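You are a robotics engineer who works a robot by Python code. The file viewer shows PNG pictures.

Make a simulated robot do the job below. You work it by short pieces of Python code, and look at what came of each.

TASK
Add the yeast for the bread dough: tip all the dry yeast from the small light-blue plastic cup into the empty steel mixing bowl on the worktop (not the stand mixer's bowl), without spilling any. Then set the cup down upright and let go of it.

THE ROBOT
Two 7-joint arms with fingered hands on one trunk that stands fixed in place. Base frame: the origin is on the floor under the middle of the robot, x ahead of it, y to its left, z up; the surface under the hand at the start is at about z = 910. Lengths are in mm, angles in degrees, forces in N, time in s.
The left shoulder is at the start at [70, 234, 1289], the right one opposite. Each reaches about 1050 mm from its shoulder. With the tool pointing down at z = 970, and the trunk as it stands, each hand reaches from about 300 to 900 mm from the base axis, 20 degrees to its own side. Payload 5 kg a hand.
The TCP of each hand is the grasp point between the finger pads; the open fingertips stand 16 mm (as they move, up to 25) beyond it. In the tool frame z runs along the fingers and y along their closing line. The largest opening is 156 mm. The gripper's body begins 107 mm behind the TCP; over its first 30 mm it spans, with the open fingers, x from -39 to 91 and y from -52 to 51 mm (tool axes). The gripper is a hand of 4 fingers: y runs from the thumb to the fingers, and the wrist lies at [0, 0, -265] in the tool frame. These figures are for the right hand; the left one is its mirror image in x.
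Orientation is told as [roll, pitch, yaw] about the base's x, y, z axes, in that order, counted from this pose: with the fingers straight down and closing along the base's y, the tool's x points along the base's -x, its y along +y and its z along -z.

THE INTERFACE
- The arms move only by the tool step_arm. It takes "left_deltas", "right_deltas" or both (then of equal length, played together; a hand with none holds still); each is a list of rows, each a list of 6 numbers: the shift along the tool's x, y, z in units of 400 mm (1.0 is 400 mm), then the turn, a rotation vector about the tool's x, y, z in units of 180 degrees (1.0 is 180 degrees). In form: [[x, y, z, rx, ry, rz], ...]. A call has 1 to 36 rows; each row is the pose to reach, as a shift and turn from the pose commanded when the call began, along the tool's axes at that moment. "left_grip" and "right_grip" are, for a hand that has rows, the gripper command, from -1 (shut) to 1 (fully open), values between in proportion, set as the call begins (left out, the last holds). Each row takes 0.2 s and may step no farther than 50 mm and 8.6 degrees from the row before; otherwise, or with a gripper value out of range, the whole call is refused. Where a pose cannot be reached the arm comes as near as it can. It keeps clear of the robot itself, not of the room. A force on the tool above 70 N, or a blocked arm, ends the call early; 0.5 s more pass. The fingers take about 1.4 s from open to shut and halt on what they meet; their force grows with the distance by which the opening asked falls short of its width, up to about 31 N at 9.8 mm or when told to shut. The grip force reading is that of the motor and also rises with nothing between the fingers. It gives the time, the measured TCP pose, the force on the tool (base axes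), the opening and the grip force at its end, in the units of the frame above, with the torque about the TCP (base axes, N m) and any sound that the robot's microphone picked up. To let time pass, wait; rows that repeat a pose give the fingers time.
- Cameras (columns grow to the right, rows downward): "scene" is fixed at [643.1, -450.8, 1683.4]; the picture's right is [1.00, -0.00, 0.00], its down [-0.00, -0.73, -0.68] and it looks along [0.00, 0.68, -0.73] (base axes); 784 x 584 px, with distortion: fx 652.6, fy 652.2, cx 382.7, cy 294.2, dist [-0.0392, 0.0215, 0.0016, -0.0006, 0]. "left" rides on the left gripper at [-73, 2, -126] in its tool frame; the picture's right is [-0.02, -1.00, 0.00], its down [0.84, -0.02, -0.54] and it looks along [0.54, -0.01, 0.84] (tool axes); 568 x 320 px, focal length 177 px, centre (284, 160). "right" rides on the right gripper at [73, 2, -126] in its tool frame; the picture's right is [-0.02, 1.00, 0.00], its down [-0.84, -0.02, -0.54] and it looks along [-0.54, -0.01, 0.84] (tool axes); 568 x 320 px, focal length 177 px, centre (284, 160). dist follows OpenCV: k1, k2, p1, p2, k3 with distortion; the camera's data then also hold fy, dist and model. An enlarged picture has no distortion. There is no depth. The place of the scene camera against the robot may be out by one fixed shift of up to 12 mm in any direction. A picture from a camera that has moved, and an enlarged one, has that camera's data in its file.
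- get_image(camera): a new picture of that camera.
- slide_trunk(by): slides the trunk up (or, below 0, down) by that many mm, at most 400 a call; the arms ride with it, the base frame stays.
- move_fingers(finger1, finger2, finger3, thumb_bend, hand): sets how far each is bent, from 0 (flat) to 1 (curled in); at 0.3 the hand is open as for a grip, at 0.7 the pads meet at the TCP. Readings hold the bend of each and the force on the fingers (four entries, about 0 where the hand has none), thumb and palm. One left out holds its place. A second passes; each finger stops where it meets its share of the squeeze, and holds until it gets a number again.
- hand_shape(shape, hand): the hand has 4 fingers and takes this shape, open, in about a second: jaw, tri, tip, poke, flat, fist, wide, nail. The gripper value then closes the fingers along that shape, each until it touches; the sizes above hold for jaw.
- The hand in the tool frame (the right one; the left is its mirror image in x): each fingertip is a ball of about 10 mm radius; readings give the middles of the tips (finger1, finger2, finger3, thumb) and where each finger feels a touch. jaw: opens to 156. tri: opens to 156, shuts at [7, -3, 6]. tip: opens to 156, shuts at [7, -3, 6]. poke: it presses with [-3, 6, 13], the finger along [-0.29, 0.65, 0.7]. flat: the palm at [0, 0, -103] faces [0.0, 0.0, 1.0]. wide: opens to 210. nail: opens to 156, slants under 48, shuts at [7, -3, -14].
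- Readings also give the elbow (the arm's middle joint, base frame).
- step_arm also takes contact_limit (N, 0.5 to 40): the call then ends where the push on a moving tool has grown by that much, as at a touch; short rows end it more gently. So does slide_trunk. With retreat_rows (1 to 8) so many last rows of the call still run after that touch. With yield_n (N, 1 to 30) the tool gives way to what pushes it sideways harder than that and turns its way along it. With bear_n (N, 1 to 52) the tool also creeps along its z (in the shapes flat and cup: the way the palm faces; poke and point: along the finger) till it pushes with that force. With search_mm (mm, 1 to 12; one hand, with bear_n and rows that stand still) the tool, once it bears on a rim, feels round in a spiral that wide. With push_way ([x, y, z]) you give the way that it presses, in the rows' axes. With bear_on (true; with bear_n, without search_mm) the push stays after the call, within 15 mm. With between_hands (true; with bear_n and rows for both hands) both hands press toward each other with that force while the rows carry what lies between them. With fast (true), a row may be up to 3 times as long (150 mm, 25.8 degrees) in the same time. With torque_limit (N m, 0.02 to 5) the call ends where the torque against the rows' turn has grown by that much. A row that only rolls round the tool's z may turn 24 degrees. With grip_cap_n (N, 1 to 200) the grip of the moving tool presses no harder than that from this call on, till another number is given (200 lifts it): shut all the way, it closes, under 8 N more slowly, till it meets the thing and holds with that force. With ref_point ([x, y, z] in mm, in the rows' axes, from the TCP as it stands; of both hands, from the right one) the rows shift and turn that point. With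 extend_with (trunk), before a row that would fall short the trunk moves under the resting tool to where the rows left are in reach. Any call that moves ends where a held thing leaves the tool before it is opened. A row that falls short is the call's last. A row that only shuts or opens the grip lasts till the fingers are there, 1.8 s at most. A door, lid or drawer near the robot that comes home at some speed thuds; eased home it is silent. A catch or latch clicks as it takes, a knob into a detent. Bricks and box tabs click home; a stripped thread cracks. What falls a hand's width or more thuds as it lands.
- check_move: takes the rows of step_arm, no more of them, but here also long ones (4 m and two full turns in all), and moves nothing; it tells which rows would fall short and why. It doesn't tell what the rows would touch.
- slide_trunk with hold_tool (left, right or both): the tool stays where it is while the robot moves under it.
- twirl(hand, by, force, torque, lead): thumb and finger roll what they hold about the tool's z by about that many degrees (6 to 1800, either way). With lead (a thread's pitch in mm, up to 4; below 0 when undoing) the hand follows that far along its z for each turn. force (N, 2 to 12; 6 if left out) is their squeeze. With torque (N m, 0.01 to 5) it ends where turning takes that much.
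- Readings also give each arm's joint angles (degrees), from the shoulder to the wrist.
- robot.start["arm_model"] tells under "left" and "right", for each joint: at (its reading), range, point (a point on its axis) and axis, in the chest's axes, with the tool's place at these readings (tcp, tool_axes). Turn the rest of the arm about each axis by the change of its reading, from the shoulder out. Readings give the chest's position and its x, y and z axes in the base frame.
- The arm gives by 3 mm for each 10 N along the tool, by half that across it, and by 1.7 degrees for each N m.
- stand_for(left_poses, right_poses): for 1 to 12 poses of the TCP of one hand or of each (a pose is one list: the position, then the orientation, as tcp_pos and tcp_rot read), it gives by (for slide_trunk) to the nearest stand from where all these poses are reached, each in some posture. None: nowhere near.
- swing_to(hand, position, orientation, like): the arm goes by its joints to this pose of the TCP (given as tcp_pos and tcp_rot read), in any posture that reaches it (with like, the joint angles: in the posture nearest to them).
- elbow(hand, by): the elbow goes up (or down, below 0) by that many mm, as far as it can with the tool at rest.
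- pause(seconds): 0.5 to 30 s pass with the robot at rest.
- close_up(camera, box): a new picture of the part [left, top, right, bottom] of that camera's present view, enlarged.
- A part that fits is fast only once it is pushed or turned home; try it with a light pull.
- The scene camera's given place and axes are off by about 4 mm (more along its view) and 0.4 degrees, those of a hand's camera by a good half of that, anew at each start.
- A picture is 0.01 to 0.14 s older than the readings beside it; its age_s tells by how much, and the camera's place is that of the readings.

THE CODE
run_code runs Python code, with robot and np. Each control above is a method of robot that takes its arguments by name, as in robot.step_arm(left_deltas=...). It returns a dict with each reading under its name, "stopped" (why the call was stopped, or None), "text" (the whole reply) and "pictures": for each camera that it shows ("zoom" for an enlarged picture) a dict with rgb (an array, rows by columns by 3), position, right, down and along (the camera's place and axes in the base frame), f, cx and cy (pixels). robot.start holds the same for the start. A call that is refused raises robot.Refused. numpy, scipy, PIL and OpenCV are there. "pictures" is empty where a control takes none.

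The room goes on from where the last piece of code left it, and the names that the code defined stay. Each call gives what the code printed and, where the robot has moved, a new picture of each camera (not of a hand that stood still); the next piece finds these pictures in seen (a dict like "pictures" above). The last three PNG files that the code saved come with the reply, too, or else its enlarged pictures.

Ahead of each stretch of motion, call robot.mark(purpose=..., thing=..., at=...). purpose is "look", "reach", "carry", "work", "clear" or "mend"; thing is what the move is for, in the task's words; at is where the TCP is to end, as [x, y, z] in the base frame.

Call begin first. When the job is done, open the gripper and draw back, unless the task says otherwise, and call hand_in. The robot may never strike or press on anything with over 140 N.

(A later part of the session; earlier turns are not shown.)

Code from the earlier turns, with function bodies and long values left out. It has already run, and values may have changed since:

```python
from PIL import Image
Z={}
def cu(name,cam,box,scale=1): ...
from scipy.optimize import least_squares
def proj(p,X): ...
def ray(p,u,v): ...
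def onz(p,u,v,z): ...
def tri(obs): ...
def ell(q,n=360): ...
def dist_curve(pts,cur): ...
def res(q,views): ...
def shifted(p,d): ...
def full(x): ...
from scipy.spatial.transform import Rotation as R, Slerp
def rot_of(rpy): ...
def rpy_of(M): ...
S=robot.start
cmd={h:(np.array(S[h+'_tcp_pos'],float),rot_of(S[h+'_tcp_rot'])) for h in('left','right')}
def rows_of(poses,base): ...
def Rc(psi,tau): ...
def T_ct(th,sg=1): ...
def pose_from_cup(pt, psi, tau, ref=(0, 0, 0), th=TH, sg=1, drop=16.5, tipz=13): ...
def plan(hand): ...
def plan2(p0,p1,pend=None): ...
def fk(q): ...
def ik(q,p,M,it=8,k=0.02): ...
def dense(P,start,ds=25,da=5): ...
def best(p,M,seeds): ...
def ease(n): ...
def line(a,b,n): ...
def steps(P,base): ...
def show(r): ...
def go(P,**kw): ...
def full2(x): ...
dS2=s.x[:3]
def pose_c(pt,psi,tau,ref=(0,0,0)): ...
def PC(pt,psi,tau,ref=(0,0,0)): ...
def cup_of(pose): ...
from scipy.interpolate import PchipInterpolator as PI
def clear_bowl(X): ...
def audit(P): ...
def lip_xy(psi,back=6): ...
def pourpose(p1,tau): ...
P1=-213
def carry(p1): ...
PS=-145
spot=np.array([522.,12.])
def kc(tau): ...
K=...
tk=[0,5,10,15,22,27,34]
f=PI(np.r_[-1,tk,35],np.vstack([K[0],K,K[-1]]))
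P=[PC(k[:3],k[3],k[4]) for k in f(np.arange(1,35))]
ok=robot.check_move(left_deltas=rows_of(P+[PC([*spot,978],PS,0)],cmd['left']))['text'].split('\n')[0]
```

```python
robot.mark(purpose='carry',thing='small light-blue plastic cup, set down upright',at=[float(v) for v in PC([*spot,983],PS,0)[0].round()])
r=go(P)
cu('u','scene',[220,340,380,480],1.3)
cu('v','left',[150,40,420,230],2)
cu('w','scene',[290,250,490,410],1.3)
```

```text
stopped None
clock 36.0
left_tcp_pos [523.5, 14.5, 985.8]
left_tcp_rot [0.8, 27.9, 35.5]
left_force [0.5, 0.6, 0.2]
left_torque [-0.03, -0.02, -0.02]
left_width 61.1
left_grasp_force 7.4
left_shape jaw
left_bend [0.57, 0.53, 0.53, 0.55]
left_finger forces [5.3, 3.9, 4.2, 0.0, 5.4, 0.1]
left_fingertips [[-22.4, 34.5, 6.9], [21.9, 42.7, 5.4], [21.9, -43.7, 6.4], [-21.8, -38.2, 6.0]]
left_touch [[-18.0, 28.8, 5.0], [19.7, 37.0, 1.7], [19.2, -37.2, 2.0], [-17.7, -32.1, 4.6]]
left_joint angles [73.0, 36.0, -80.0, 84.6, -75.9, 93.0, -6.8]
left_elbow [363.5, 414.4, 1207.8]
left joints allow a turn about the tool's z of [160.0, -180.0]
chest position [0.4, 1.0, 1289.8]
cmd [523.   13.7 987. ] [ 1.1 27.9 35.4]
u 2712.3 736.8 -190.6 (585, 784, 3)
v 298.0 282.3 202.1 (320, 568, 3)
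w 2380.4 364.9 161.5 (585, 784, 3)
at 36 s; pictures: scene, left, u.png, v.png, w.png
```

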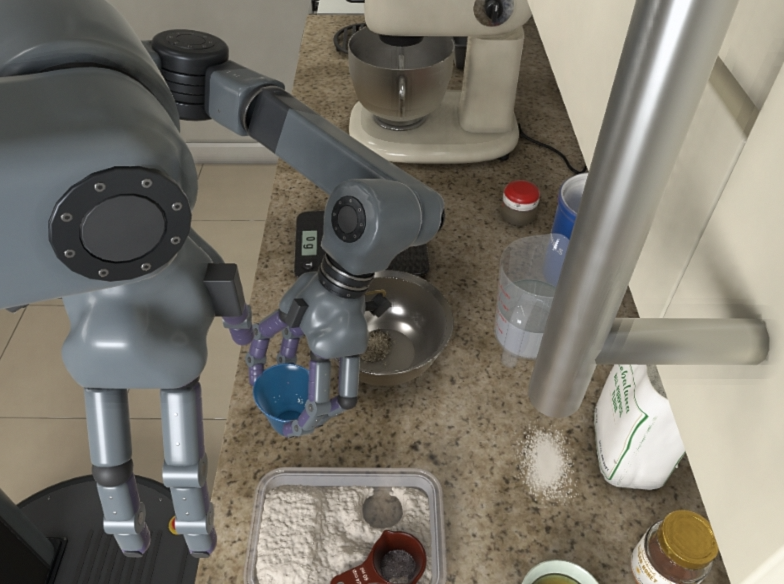

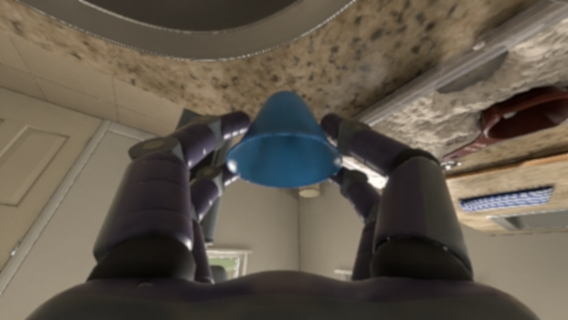

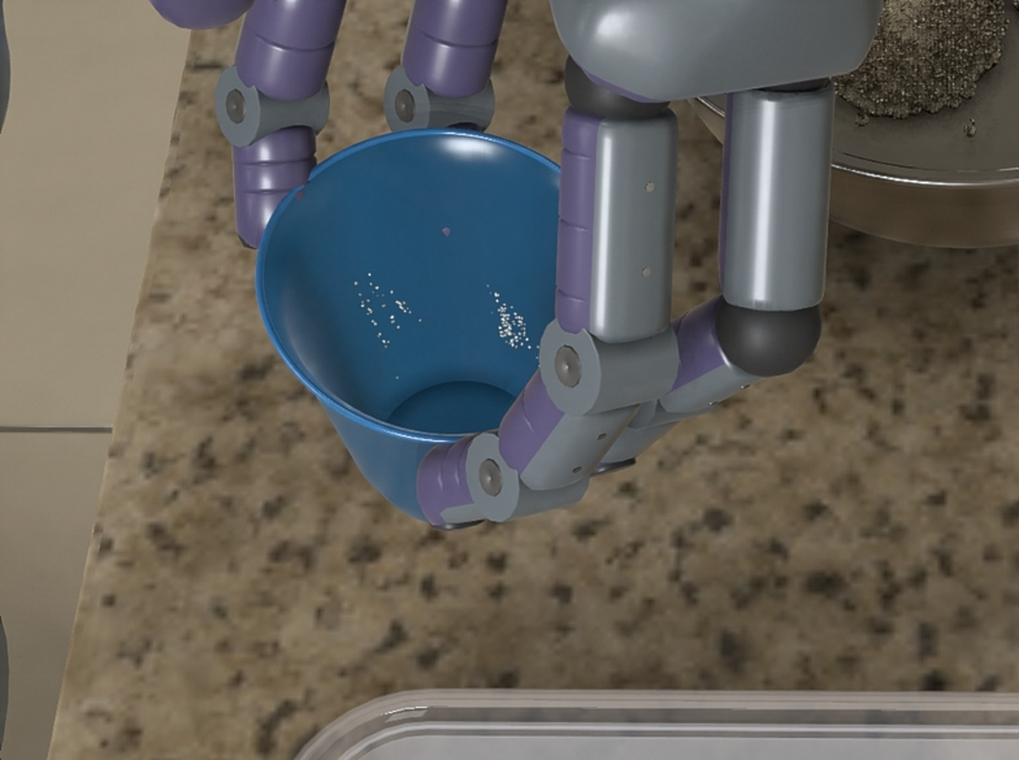

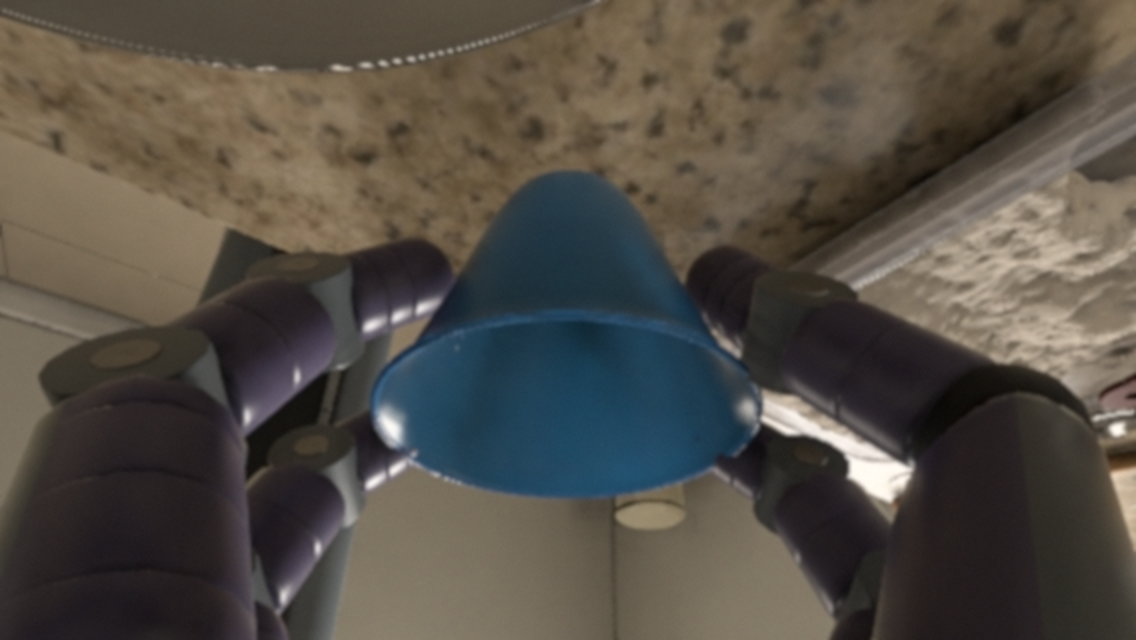

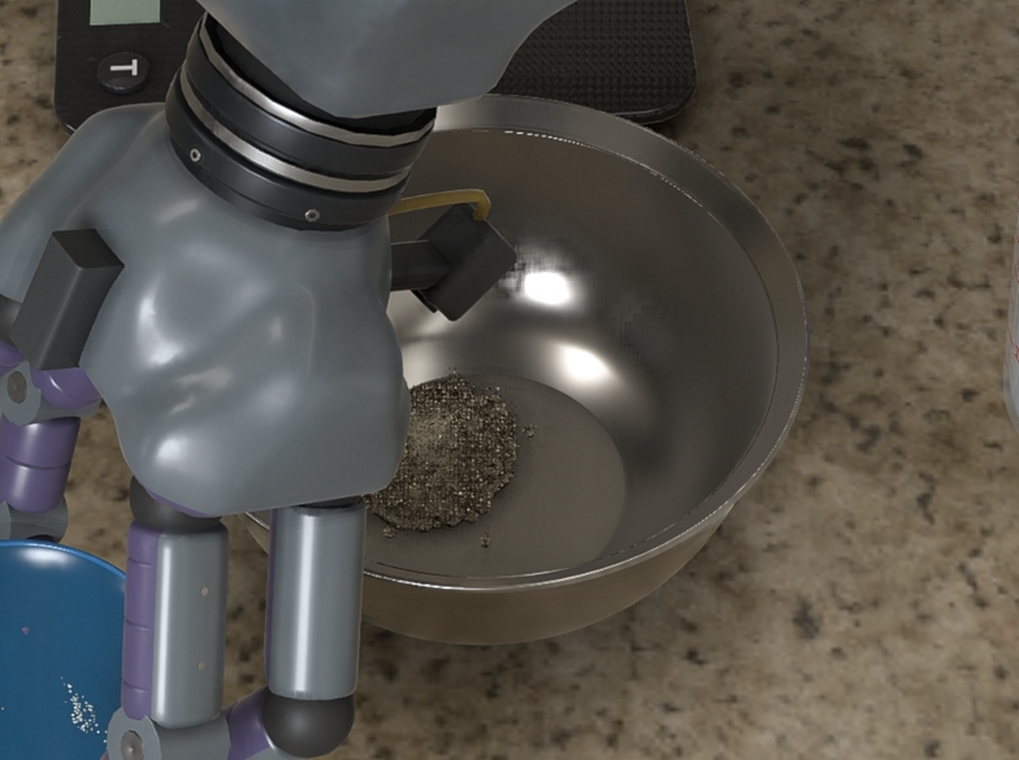

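```python
pv=np.array([(371,405),(385,368),(430,333),(500,313),(570,308),(640,314),(705,338),(748,372),(763,408),(752,438),(690,478),(630,494),(560,497),(490,489),(440,473),(385,436)])/2
pu=np.array([(256,275),(268,222),(320,166),(380,136),(440,128),(500,137),(550,161),(275,340),(320,398),(380,433),(440,443)])/1.3
pm=np.array(r['left_tcp_pos']);Mm=rot_of(r['left_tcp_rot']);c,C=cup_of((pm,Mm));print(c.round(1),C[:,2].round(3))
s=least_squares(lambda x:np.r_[res(np.r_[x[:3],45.6,40.7,x[3:]],[(Z['v'],pv),(shifted(Z['u'],dS2),pu)])],np.r_[c,2.2,0,0]);print(s.x.round(3),s.fun.round(1))
Rt=R.from_rotvec([s.x[4],s.x[5],0]).as_matrix();print('axis',Rt[:,2].round(3),np.degrees(np.arccos(Rt[2,2])))
p0,M0=cmd['left'];cc=s.x[:3]+(p0-pm)
P=[]
for i in range(1,11):
    k=min(i/4,1);Ri=R.from_rotvec(-k*np.array([s.x[4],s.x[5],0])).as_matrix()
    P.append((cc+Ri@(p0-cc)+[0,0,-2.4*i],Ri@M0))
if np.degrees(np.arccos(Rt[2,2]))<7:
    r=go(P,contact_limit=2.5)
    cu('u','scene',[220,340,380,480],1.3)
    cu('v','left',[150,40,420,230],2)
```

```text
[522.5  12.9 998.8] [-0.003  0.004  1.   ]
[ 523.826   13.215 1000.623    2.325   -0.033    0.043] [-1.8 -1.5 -0.2  0.2  0.4  0.6 -0.3 -1.3 -1.3 -0.6 -0.1  0.4  0.1  0.  -0.4 -1.2 -0.   0.4 -0.1  0.5  0.6  0.5 -0.2 -1.1 -0.4  0.2 -0.1]
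axis [0.043 0.033 0.999] 3.1079649692499003
clock: 38.5
left_tcp_pos: [522.6, 14.1, 965.7]
left_tcp_rot: [1.3, 24.7, 35.6]
left_force: [-0.4, 0.2, 0.1]
left_torque: [-0.01, -0.01, -0.04]
left_width: 61.1
left_grasp_force: 7.0
left_shape: jaw
left_bend: [0.57, 0.53, 0.53, 0.55]
left_finger forces: [5.3, 3.7, 4.1, 0.0, 5.1, 0.0]
left_fingertips: [[-22.4, 34.5, 6.9], [22.1, 42.8, 5.6], [21.9, -43.7, 6.4], [-21.8, -38.2, 6.0]]
left_touch: [[-18.0, 29.4, 4.9], [20.2, 35.6, 2.1], [19.9, -37.1, 2.0], [-18.1, -31.9, 4.9]]
left_joint angles: [72.8, 35.8, -81.3, 85.5, -79.2, 91.2, -6.0]
left_elbow: [361.0, 414.1, 1207.6]
right_tcp_pos: [501.4, -187.6, 1254.4]
right_tcp_rot: [0.1, 0.0, 0.0]
right_force: [0.1, 0.2, -0.8]
right_torque: [-0.01, 0.02, -0.02]
right_width: 155.9
right_grasp_force: 0.1
right_shape: jaw
right_bend: [0.3, 0.3, 0.3, 0.3]
right_finger forces: [0.0, 0.1, 0.1, 0.0, 0.0, 0.1]
right_fingertips: [[22.4, 86.9, 5.8], [-21.9, 87.2, 6.6], [-22.1, -87.0, 5.4], [22.2, -86.7, 5.6]]
right_joint angles: [-11.6, 142.9, 23.9, 106.7, -39.1, 80.1, 119.5]
right_elbow: [159.7, -435.1, 1565.2]
left joints allow a turn about the tool's z of: [160.0, -180.0]
trunk travel left (down, up): [-675.0, 265.0]
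chest position: [0.5, 0.5, 1289.8]
chest axes: [[1.0, 0.0, -0.0002], [0.0, 1.0, 0.0001], [0.0002, -0.0001, 1.0]]
stopped in row 10 (left hand): the force on the tool changed by as much as was asked; the commanded pose now lies on the row's line, as far along as the tool got
stopped stopped in row 10 (left hand): the force on the tool changed by as much as was asked; the commanded pose now lies on the row's line, as far along as the tool got
clock 38.5
left_tcp_pos [522.6, 14.1, 965.7]
left_tcp_rot [1.3, 24.7, 35.6]
left_force [-0.4, 0.2, 0.1]
left_torque [-0.01, -0.01, -0.04]
left_width 61.1
left_grasp_force 7.0
left_shape jaw
left_bend [0.57, 0.53, 0.53, 0.55]
left_finger forces [5.3, 3.7, 4.1, 0.0, 5.1, 0.0]
left_fingertips [[-22.4, 34.5, 6.9], [22.1, 42.8, 5.6], [21.9, -43.7, 6.4], [-21.8, -38.2, 6.0]]
left_touch [[-18.0, 29.4, 4.9], [20.2, 35.6, 2.1], [19.9, -37.1, 2.0], [-18.1, -31.9, 4.9]]
left_joint angles [72.8, 35.8, -81.3, 85.5, -79.2, 91.2, -6.0]
left_elbow [361.0, 414.1, 1207.6]
left joints allow a turn about the tool's z of [160.0, -180.0]
chest position [0.5, 0.5, 1289.8]
cmd [522.6  14.1 965.7] [ 1.3 24.7 35.6]
u 2712.3 736.8 -190.6 (585, 784, 3)
v 298.0 282.3 202.1 (320, 568, 3)
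at 39 s; pictures: scene, left, u.png, v.png
```

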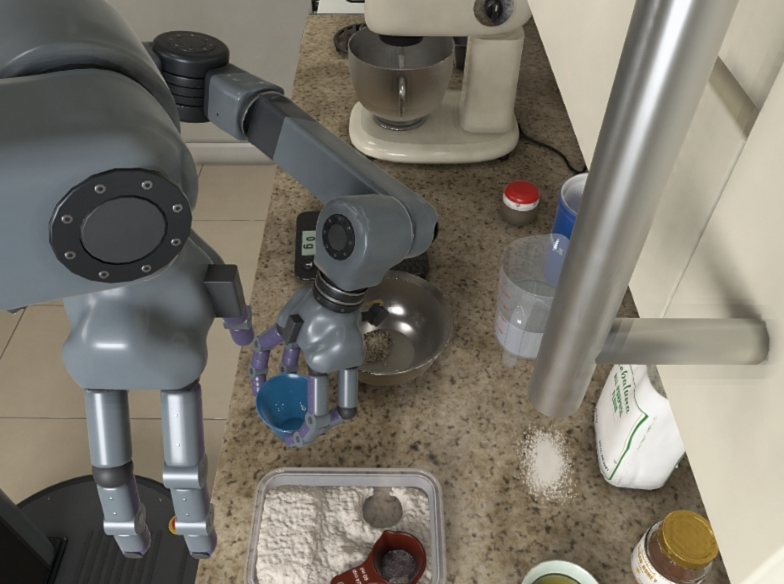

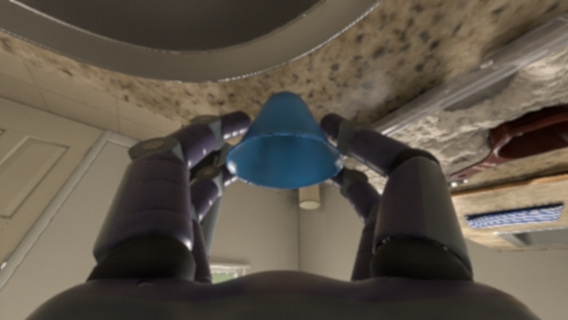

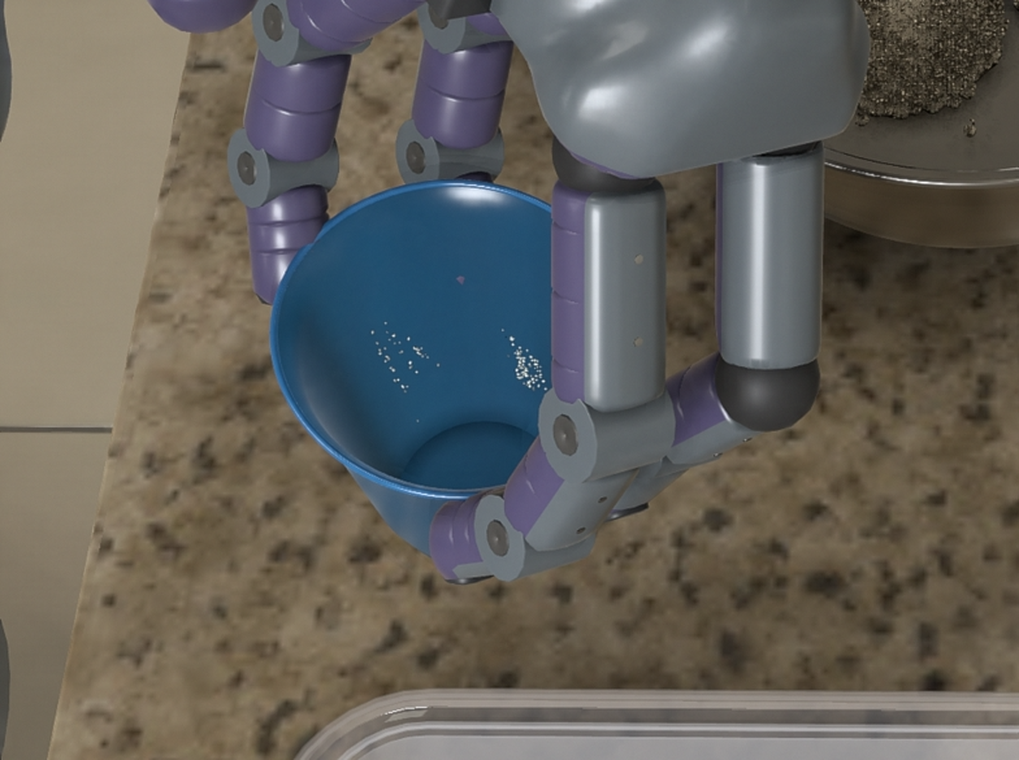

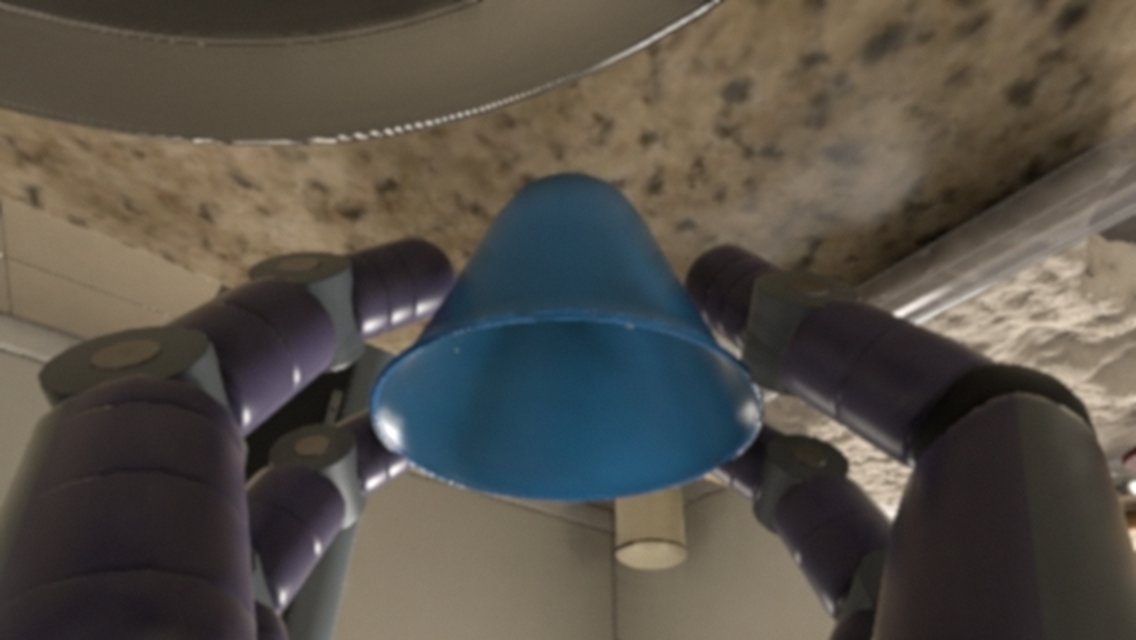

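```python
p0,M0=cmd['left'];end=(p0-70*M0[:,2]+np.array([-25,45,115]),M0)
robot.mark(purpose='clear',thing='small light-blue plastic cup',at=[float(v) for v in end[0].round()])
r=go([cmd['left']],left_grip=0.55)
if r['left_width']>108:
    K=np.array([p0,p0-45*M0[:,2]+[0,0,12],end[0]]);f=PI([-1,0,4,11,12],np.vstack([K[0],K,K[-1]]))
    P=[(k,M0) for k in f(np.arange(1,12))];print(steps(P,cmd['left']))
    r=go(P,left_grip=1)
cu('u','scene',[220,260,480,480],1.3)
cu('v','left',[120,0,450,186],2)
```

```text
stopped None
clock 40.1
left_tcp_pos [522.6, 14.0, 965.5]
left_tcp_rot [1.3, 24.9, 35.7]
left_force [0.1, -0.4, -0.3]
left_mean force [-0.04, 0.04, 0.0]
left_torque [0.0, 0.02, 0.0]
left_width 118.9
left_grasp_force 0.0
left_shape jaw
left_bend [0.39, 0.39, 0.39, 0.4]
left_finger forces [0.0, 0.1, 0.0, 0.1, 0.0, 0.1]
left_fingertips [[-22.2, 70.4, 6.0], [21.4, 69.9, 6.2], [21.9, -70.5, 5.8], [-22.1, -69.4, 6.5]]
left_joint angles [72.8, 35.8, -81.3, 85.5, -79.2, 91.2, -6.0]
left_elbow [361.0, 414.1, 1207.6]
left joints allow a turn about the tool's z of [160.0, -180.0]
chest position [0.5, 0.5, 1289.8]
cmd [522.6  14.1 965.7] [ 1.3 24.7 35.6]
(np.float64(26.040162763096475), np.float64(0.0))
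stopped None
clock 42.6
left_tcp_pos [522.6, 75.8, 1145.4]
left_tcp_rot [1.1, 24.7, 35.7]
left_force [-0.1, 0.0, -0.7]
left_torque [0.0, -0.01, 0.04]
left_width 154.7
left_grasp_force 0.1
left_shape jaw
left_bend [0.3, 0.3, 0.3, 0.31]
left_finger forces [0.0, 0.0, 0.0, 0.1, 0.0, 0.0]
left_fingertips [[-22.6, 87.7, 4.4], [22.0, 88.4, 6.0], [22.3, -87.1, 5.7], [-22.2, -87.2, 5.8]]
left_joint angles [83.4, 42.1, -72.8, 89.0, -70.0, 106.3, -2.6]
left_elbow [351.6, 445.8, 1270.0]
left joints allow a turn about the tool's z of [170.0, -180.0]
chest position [0.4, 0.6, 1289.8]
cmd [ 522.3   74.8 1144.3] [ 1.3 24.7 35.6]
u 1727.9 478.7 90.8 (585, 784, 3)
v 304.5 282.3 275.3 (320, 568, 3)
at 43 s; pictures: scene, left, u.png, v.png
```

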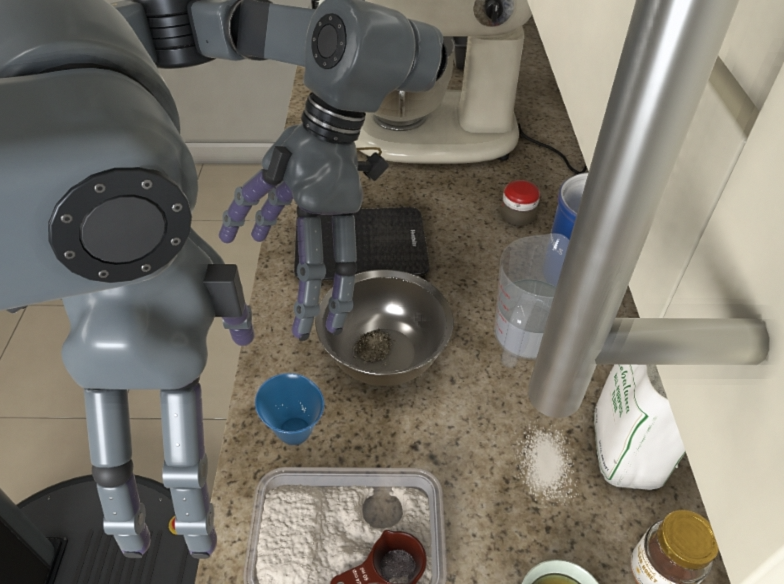

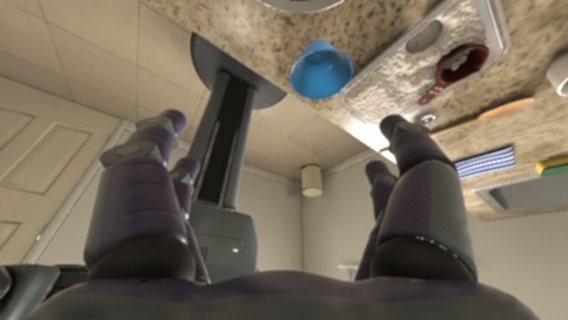

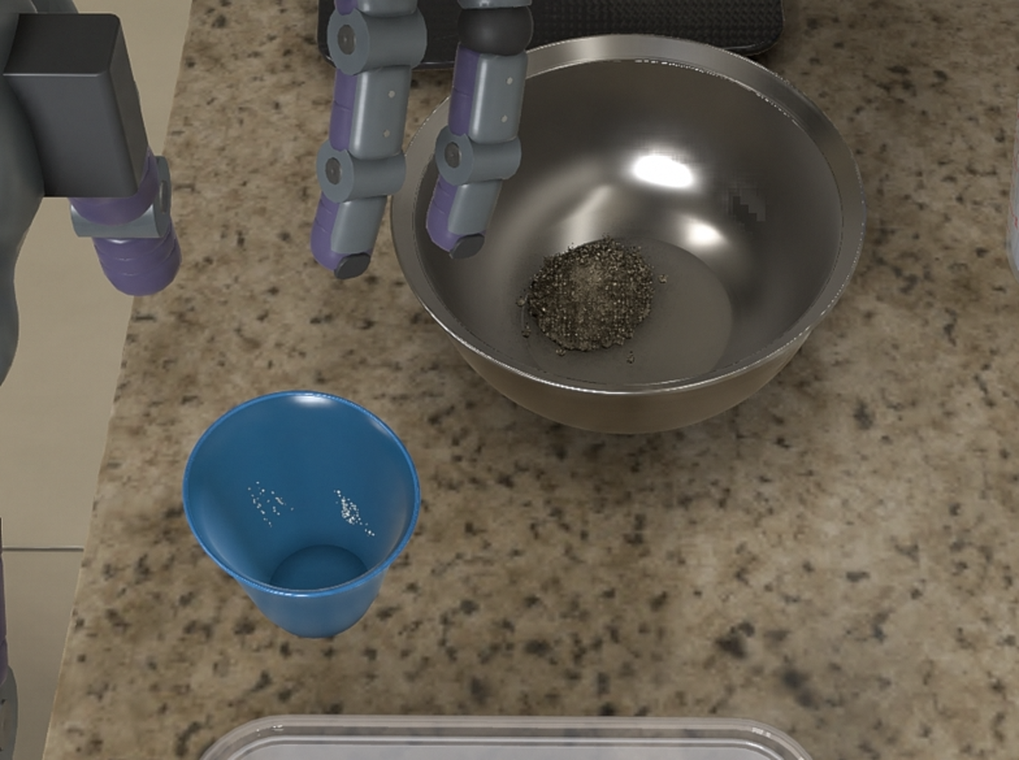

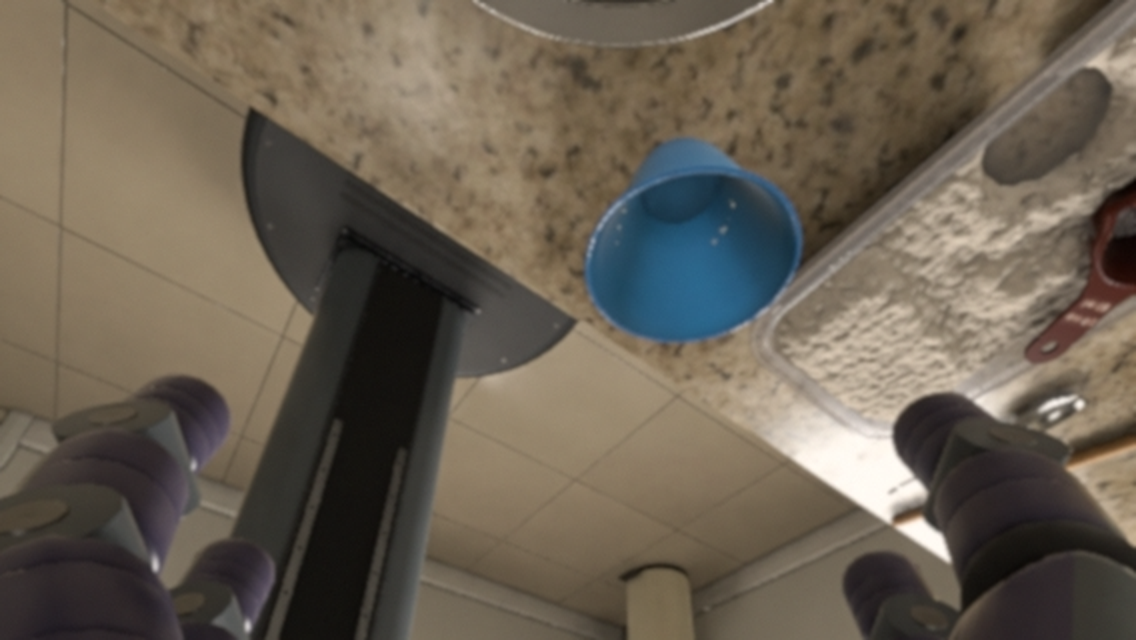

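```python
A=S['pictures']['scene']['rgb'].astype(float);B=robot.get_image(camera='scene')['pictures']['scene']['rgb'].astype(float)
B*=A[400:470,460:520].mean()/B[400:470,460:520].mean()
D=np.clip(np.abs(A-B).max(2)*4,0,255).astype(np.uint8)
Image.fromarray(D).resize((1176,876)).save('diff.png')
cu('x','right',[255,55,480,182],2)
cu('y','scene',[260,190,520,400],1.3)
```

```text
x 445.9 73.6 264.6 (320, 568, 3)
y 1811.1 371.3 290.4 (585, 784, 3)
at 43 s; pictures: diff.png, x.png, y.png
```

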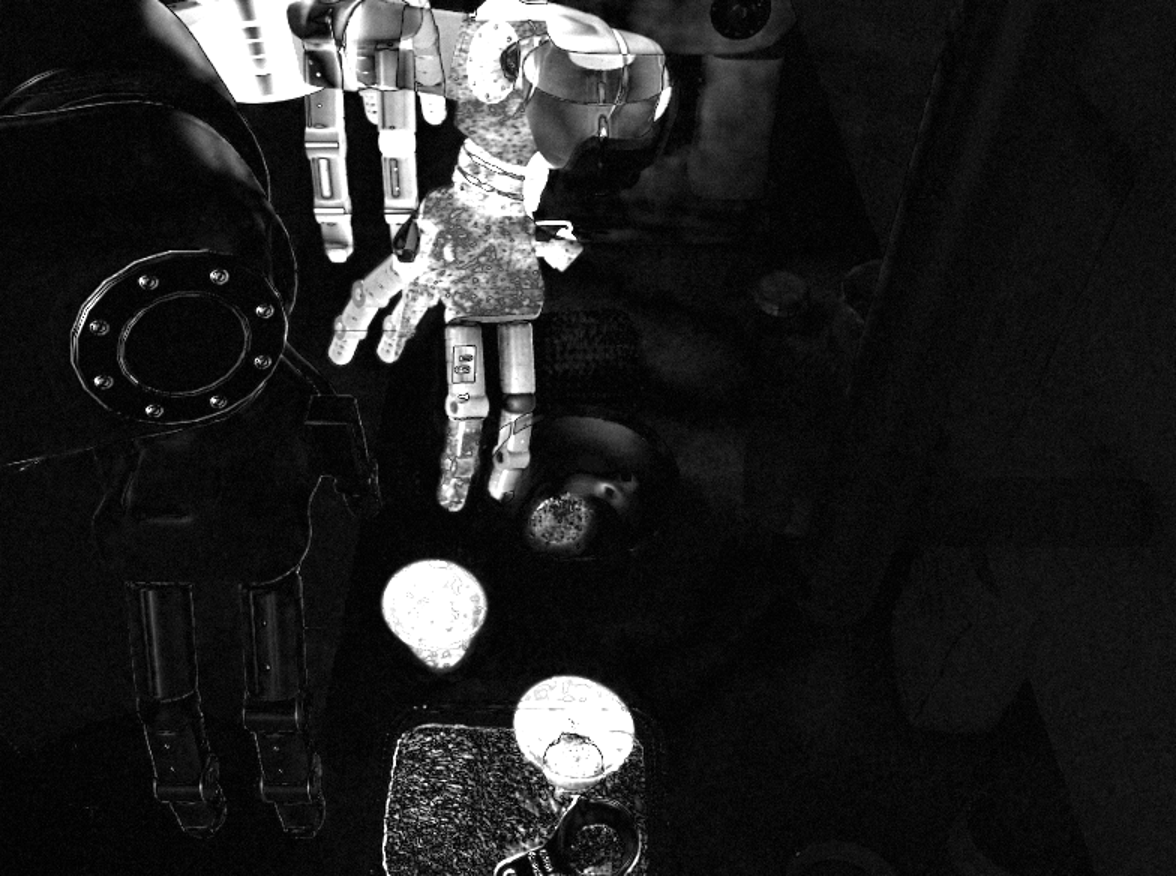

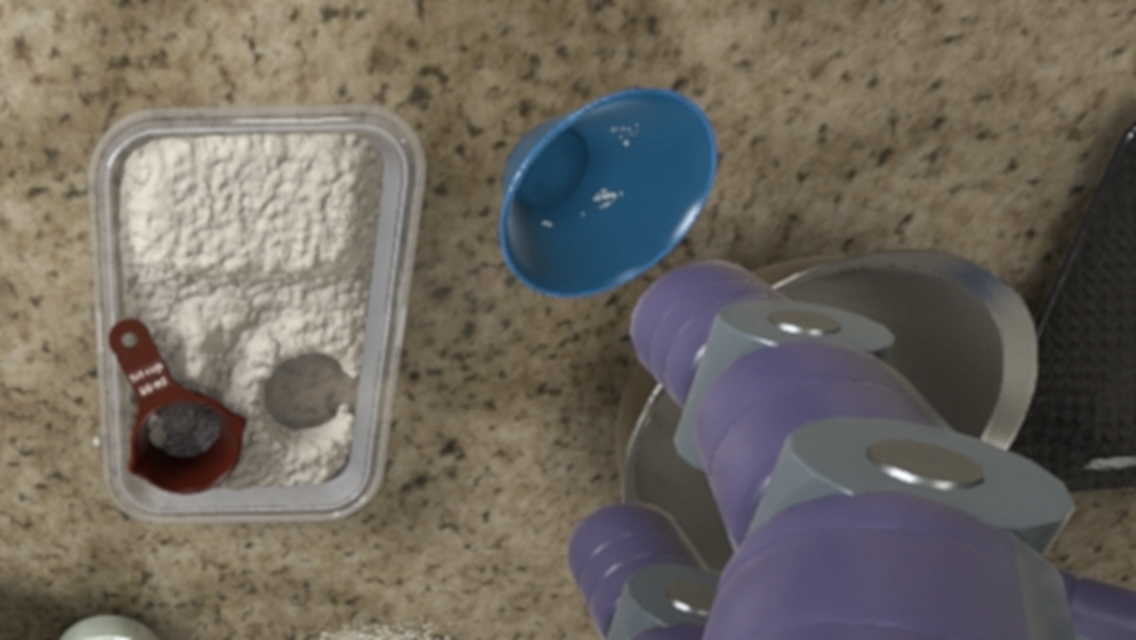

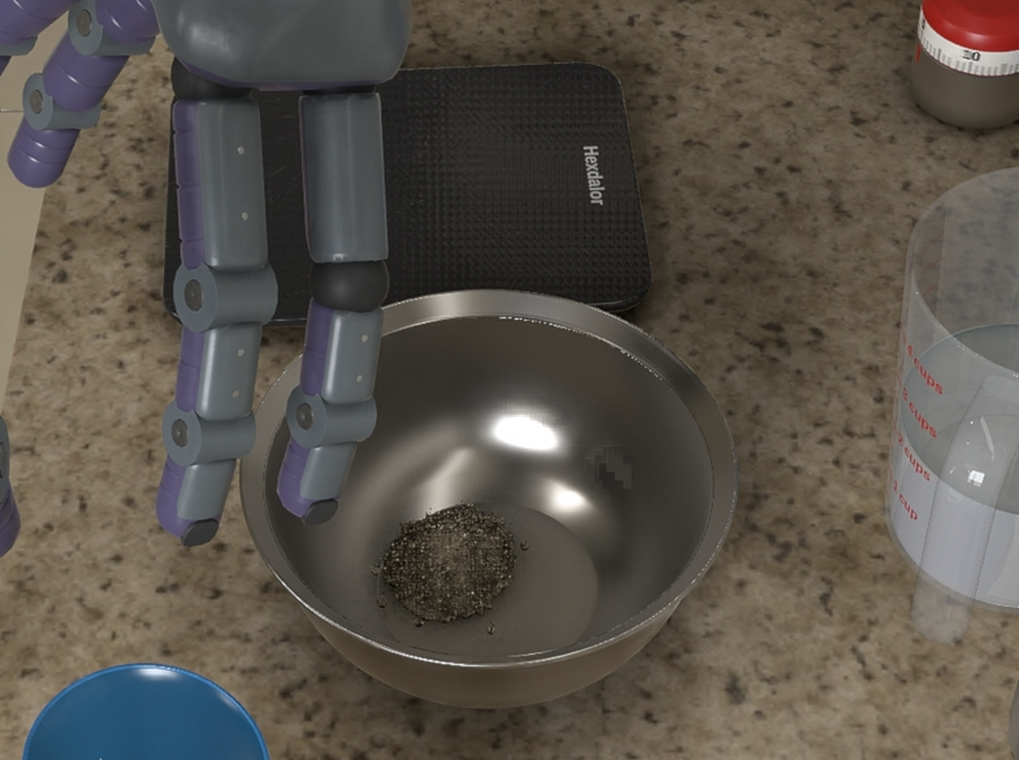

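```python
cu('d2','right',[255,105,350,165],2)
cu('f2','scene',[300,470,460,584],1.3)
```

```text
d2 943.8 185.3 293.3 (320, 568, 3)
f2 3177.9 404.7 -846.4 (585, 784, 3)
at 43 s; pictures: d2.png, f2.png
```

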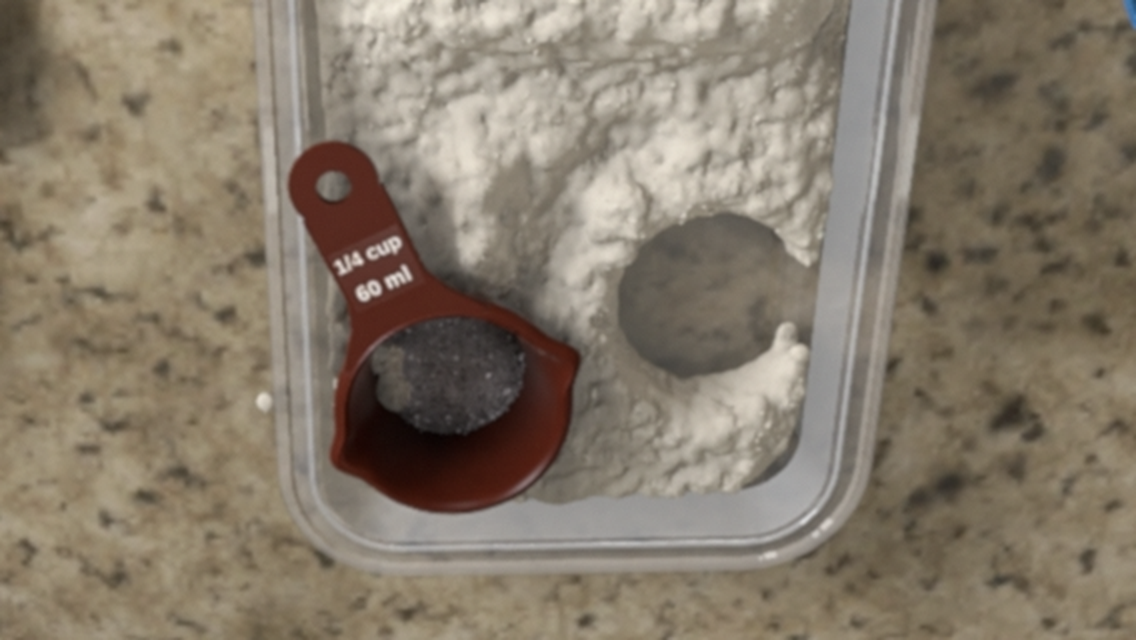

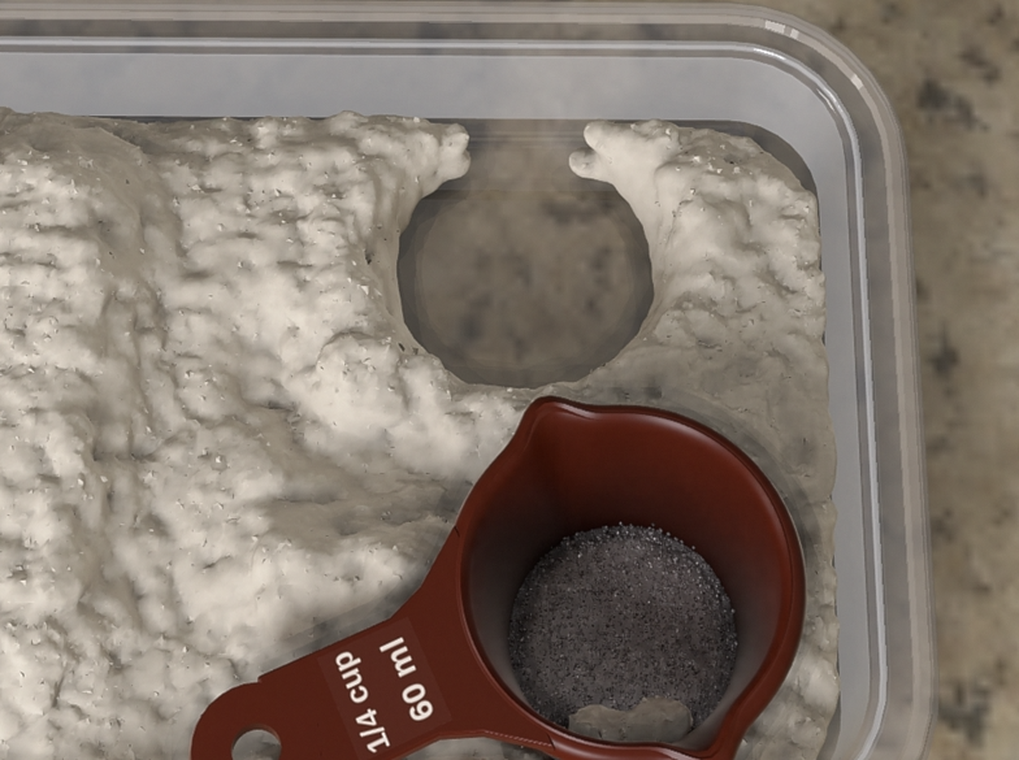

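Request:
hand_in()

```text
Handed in.
```

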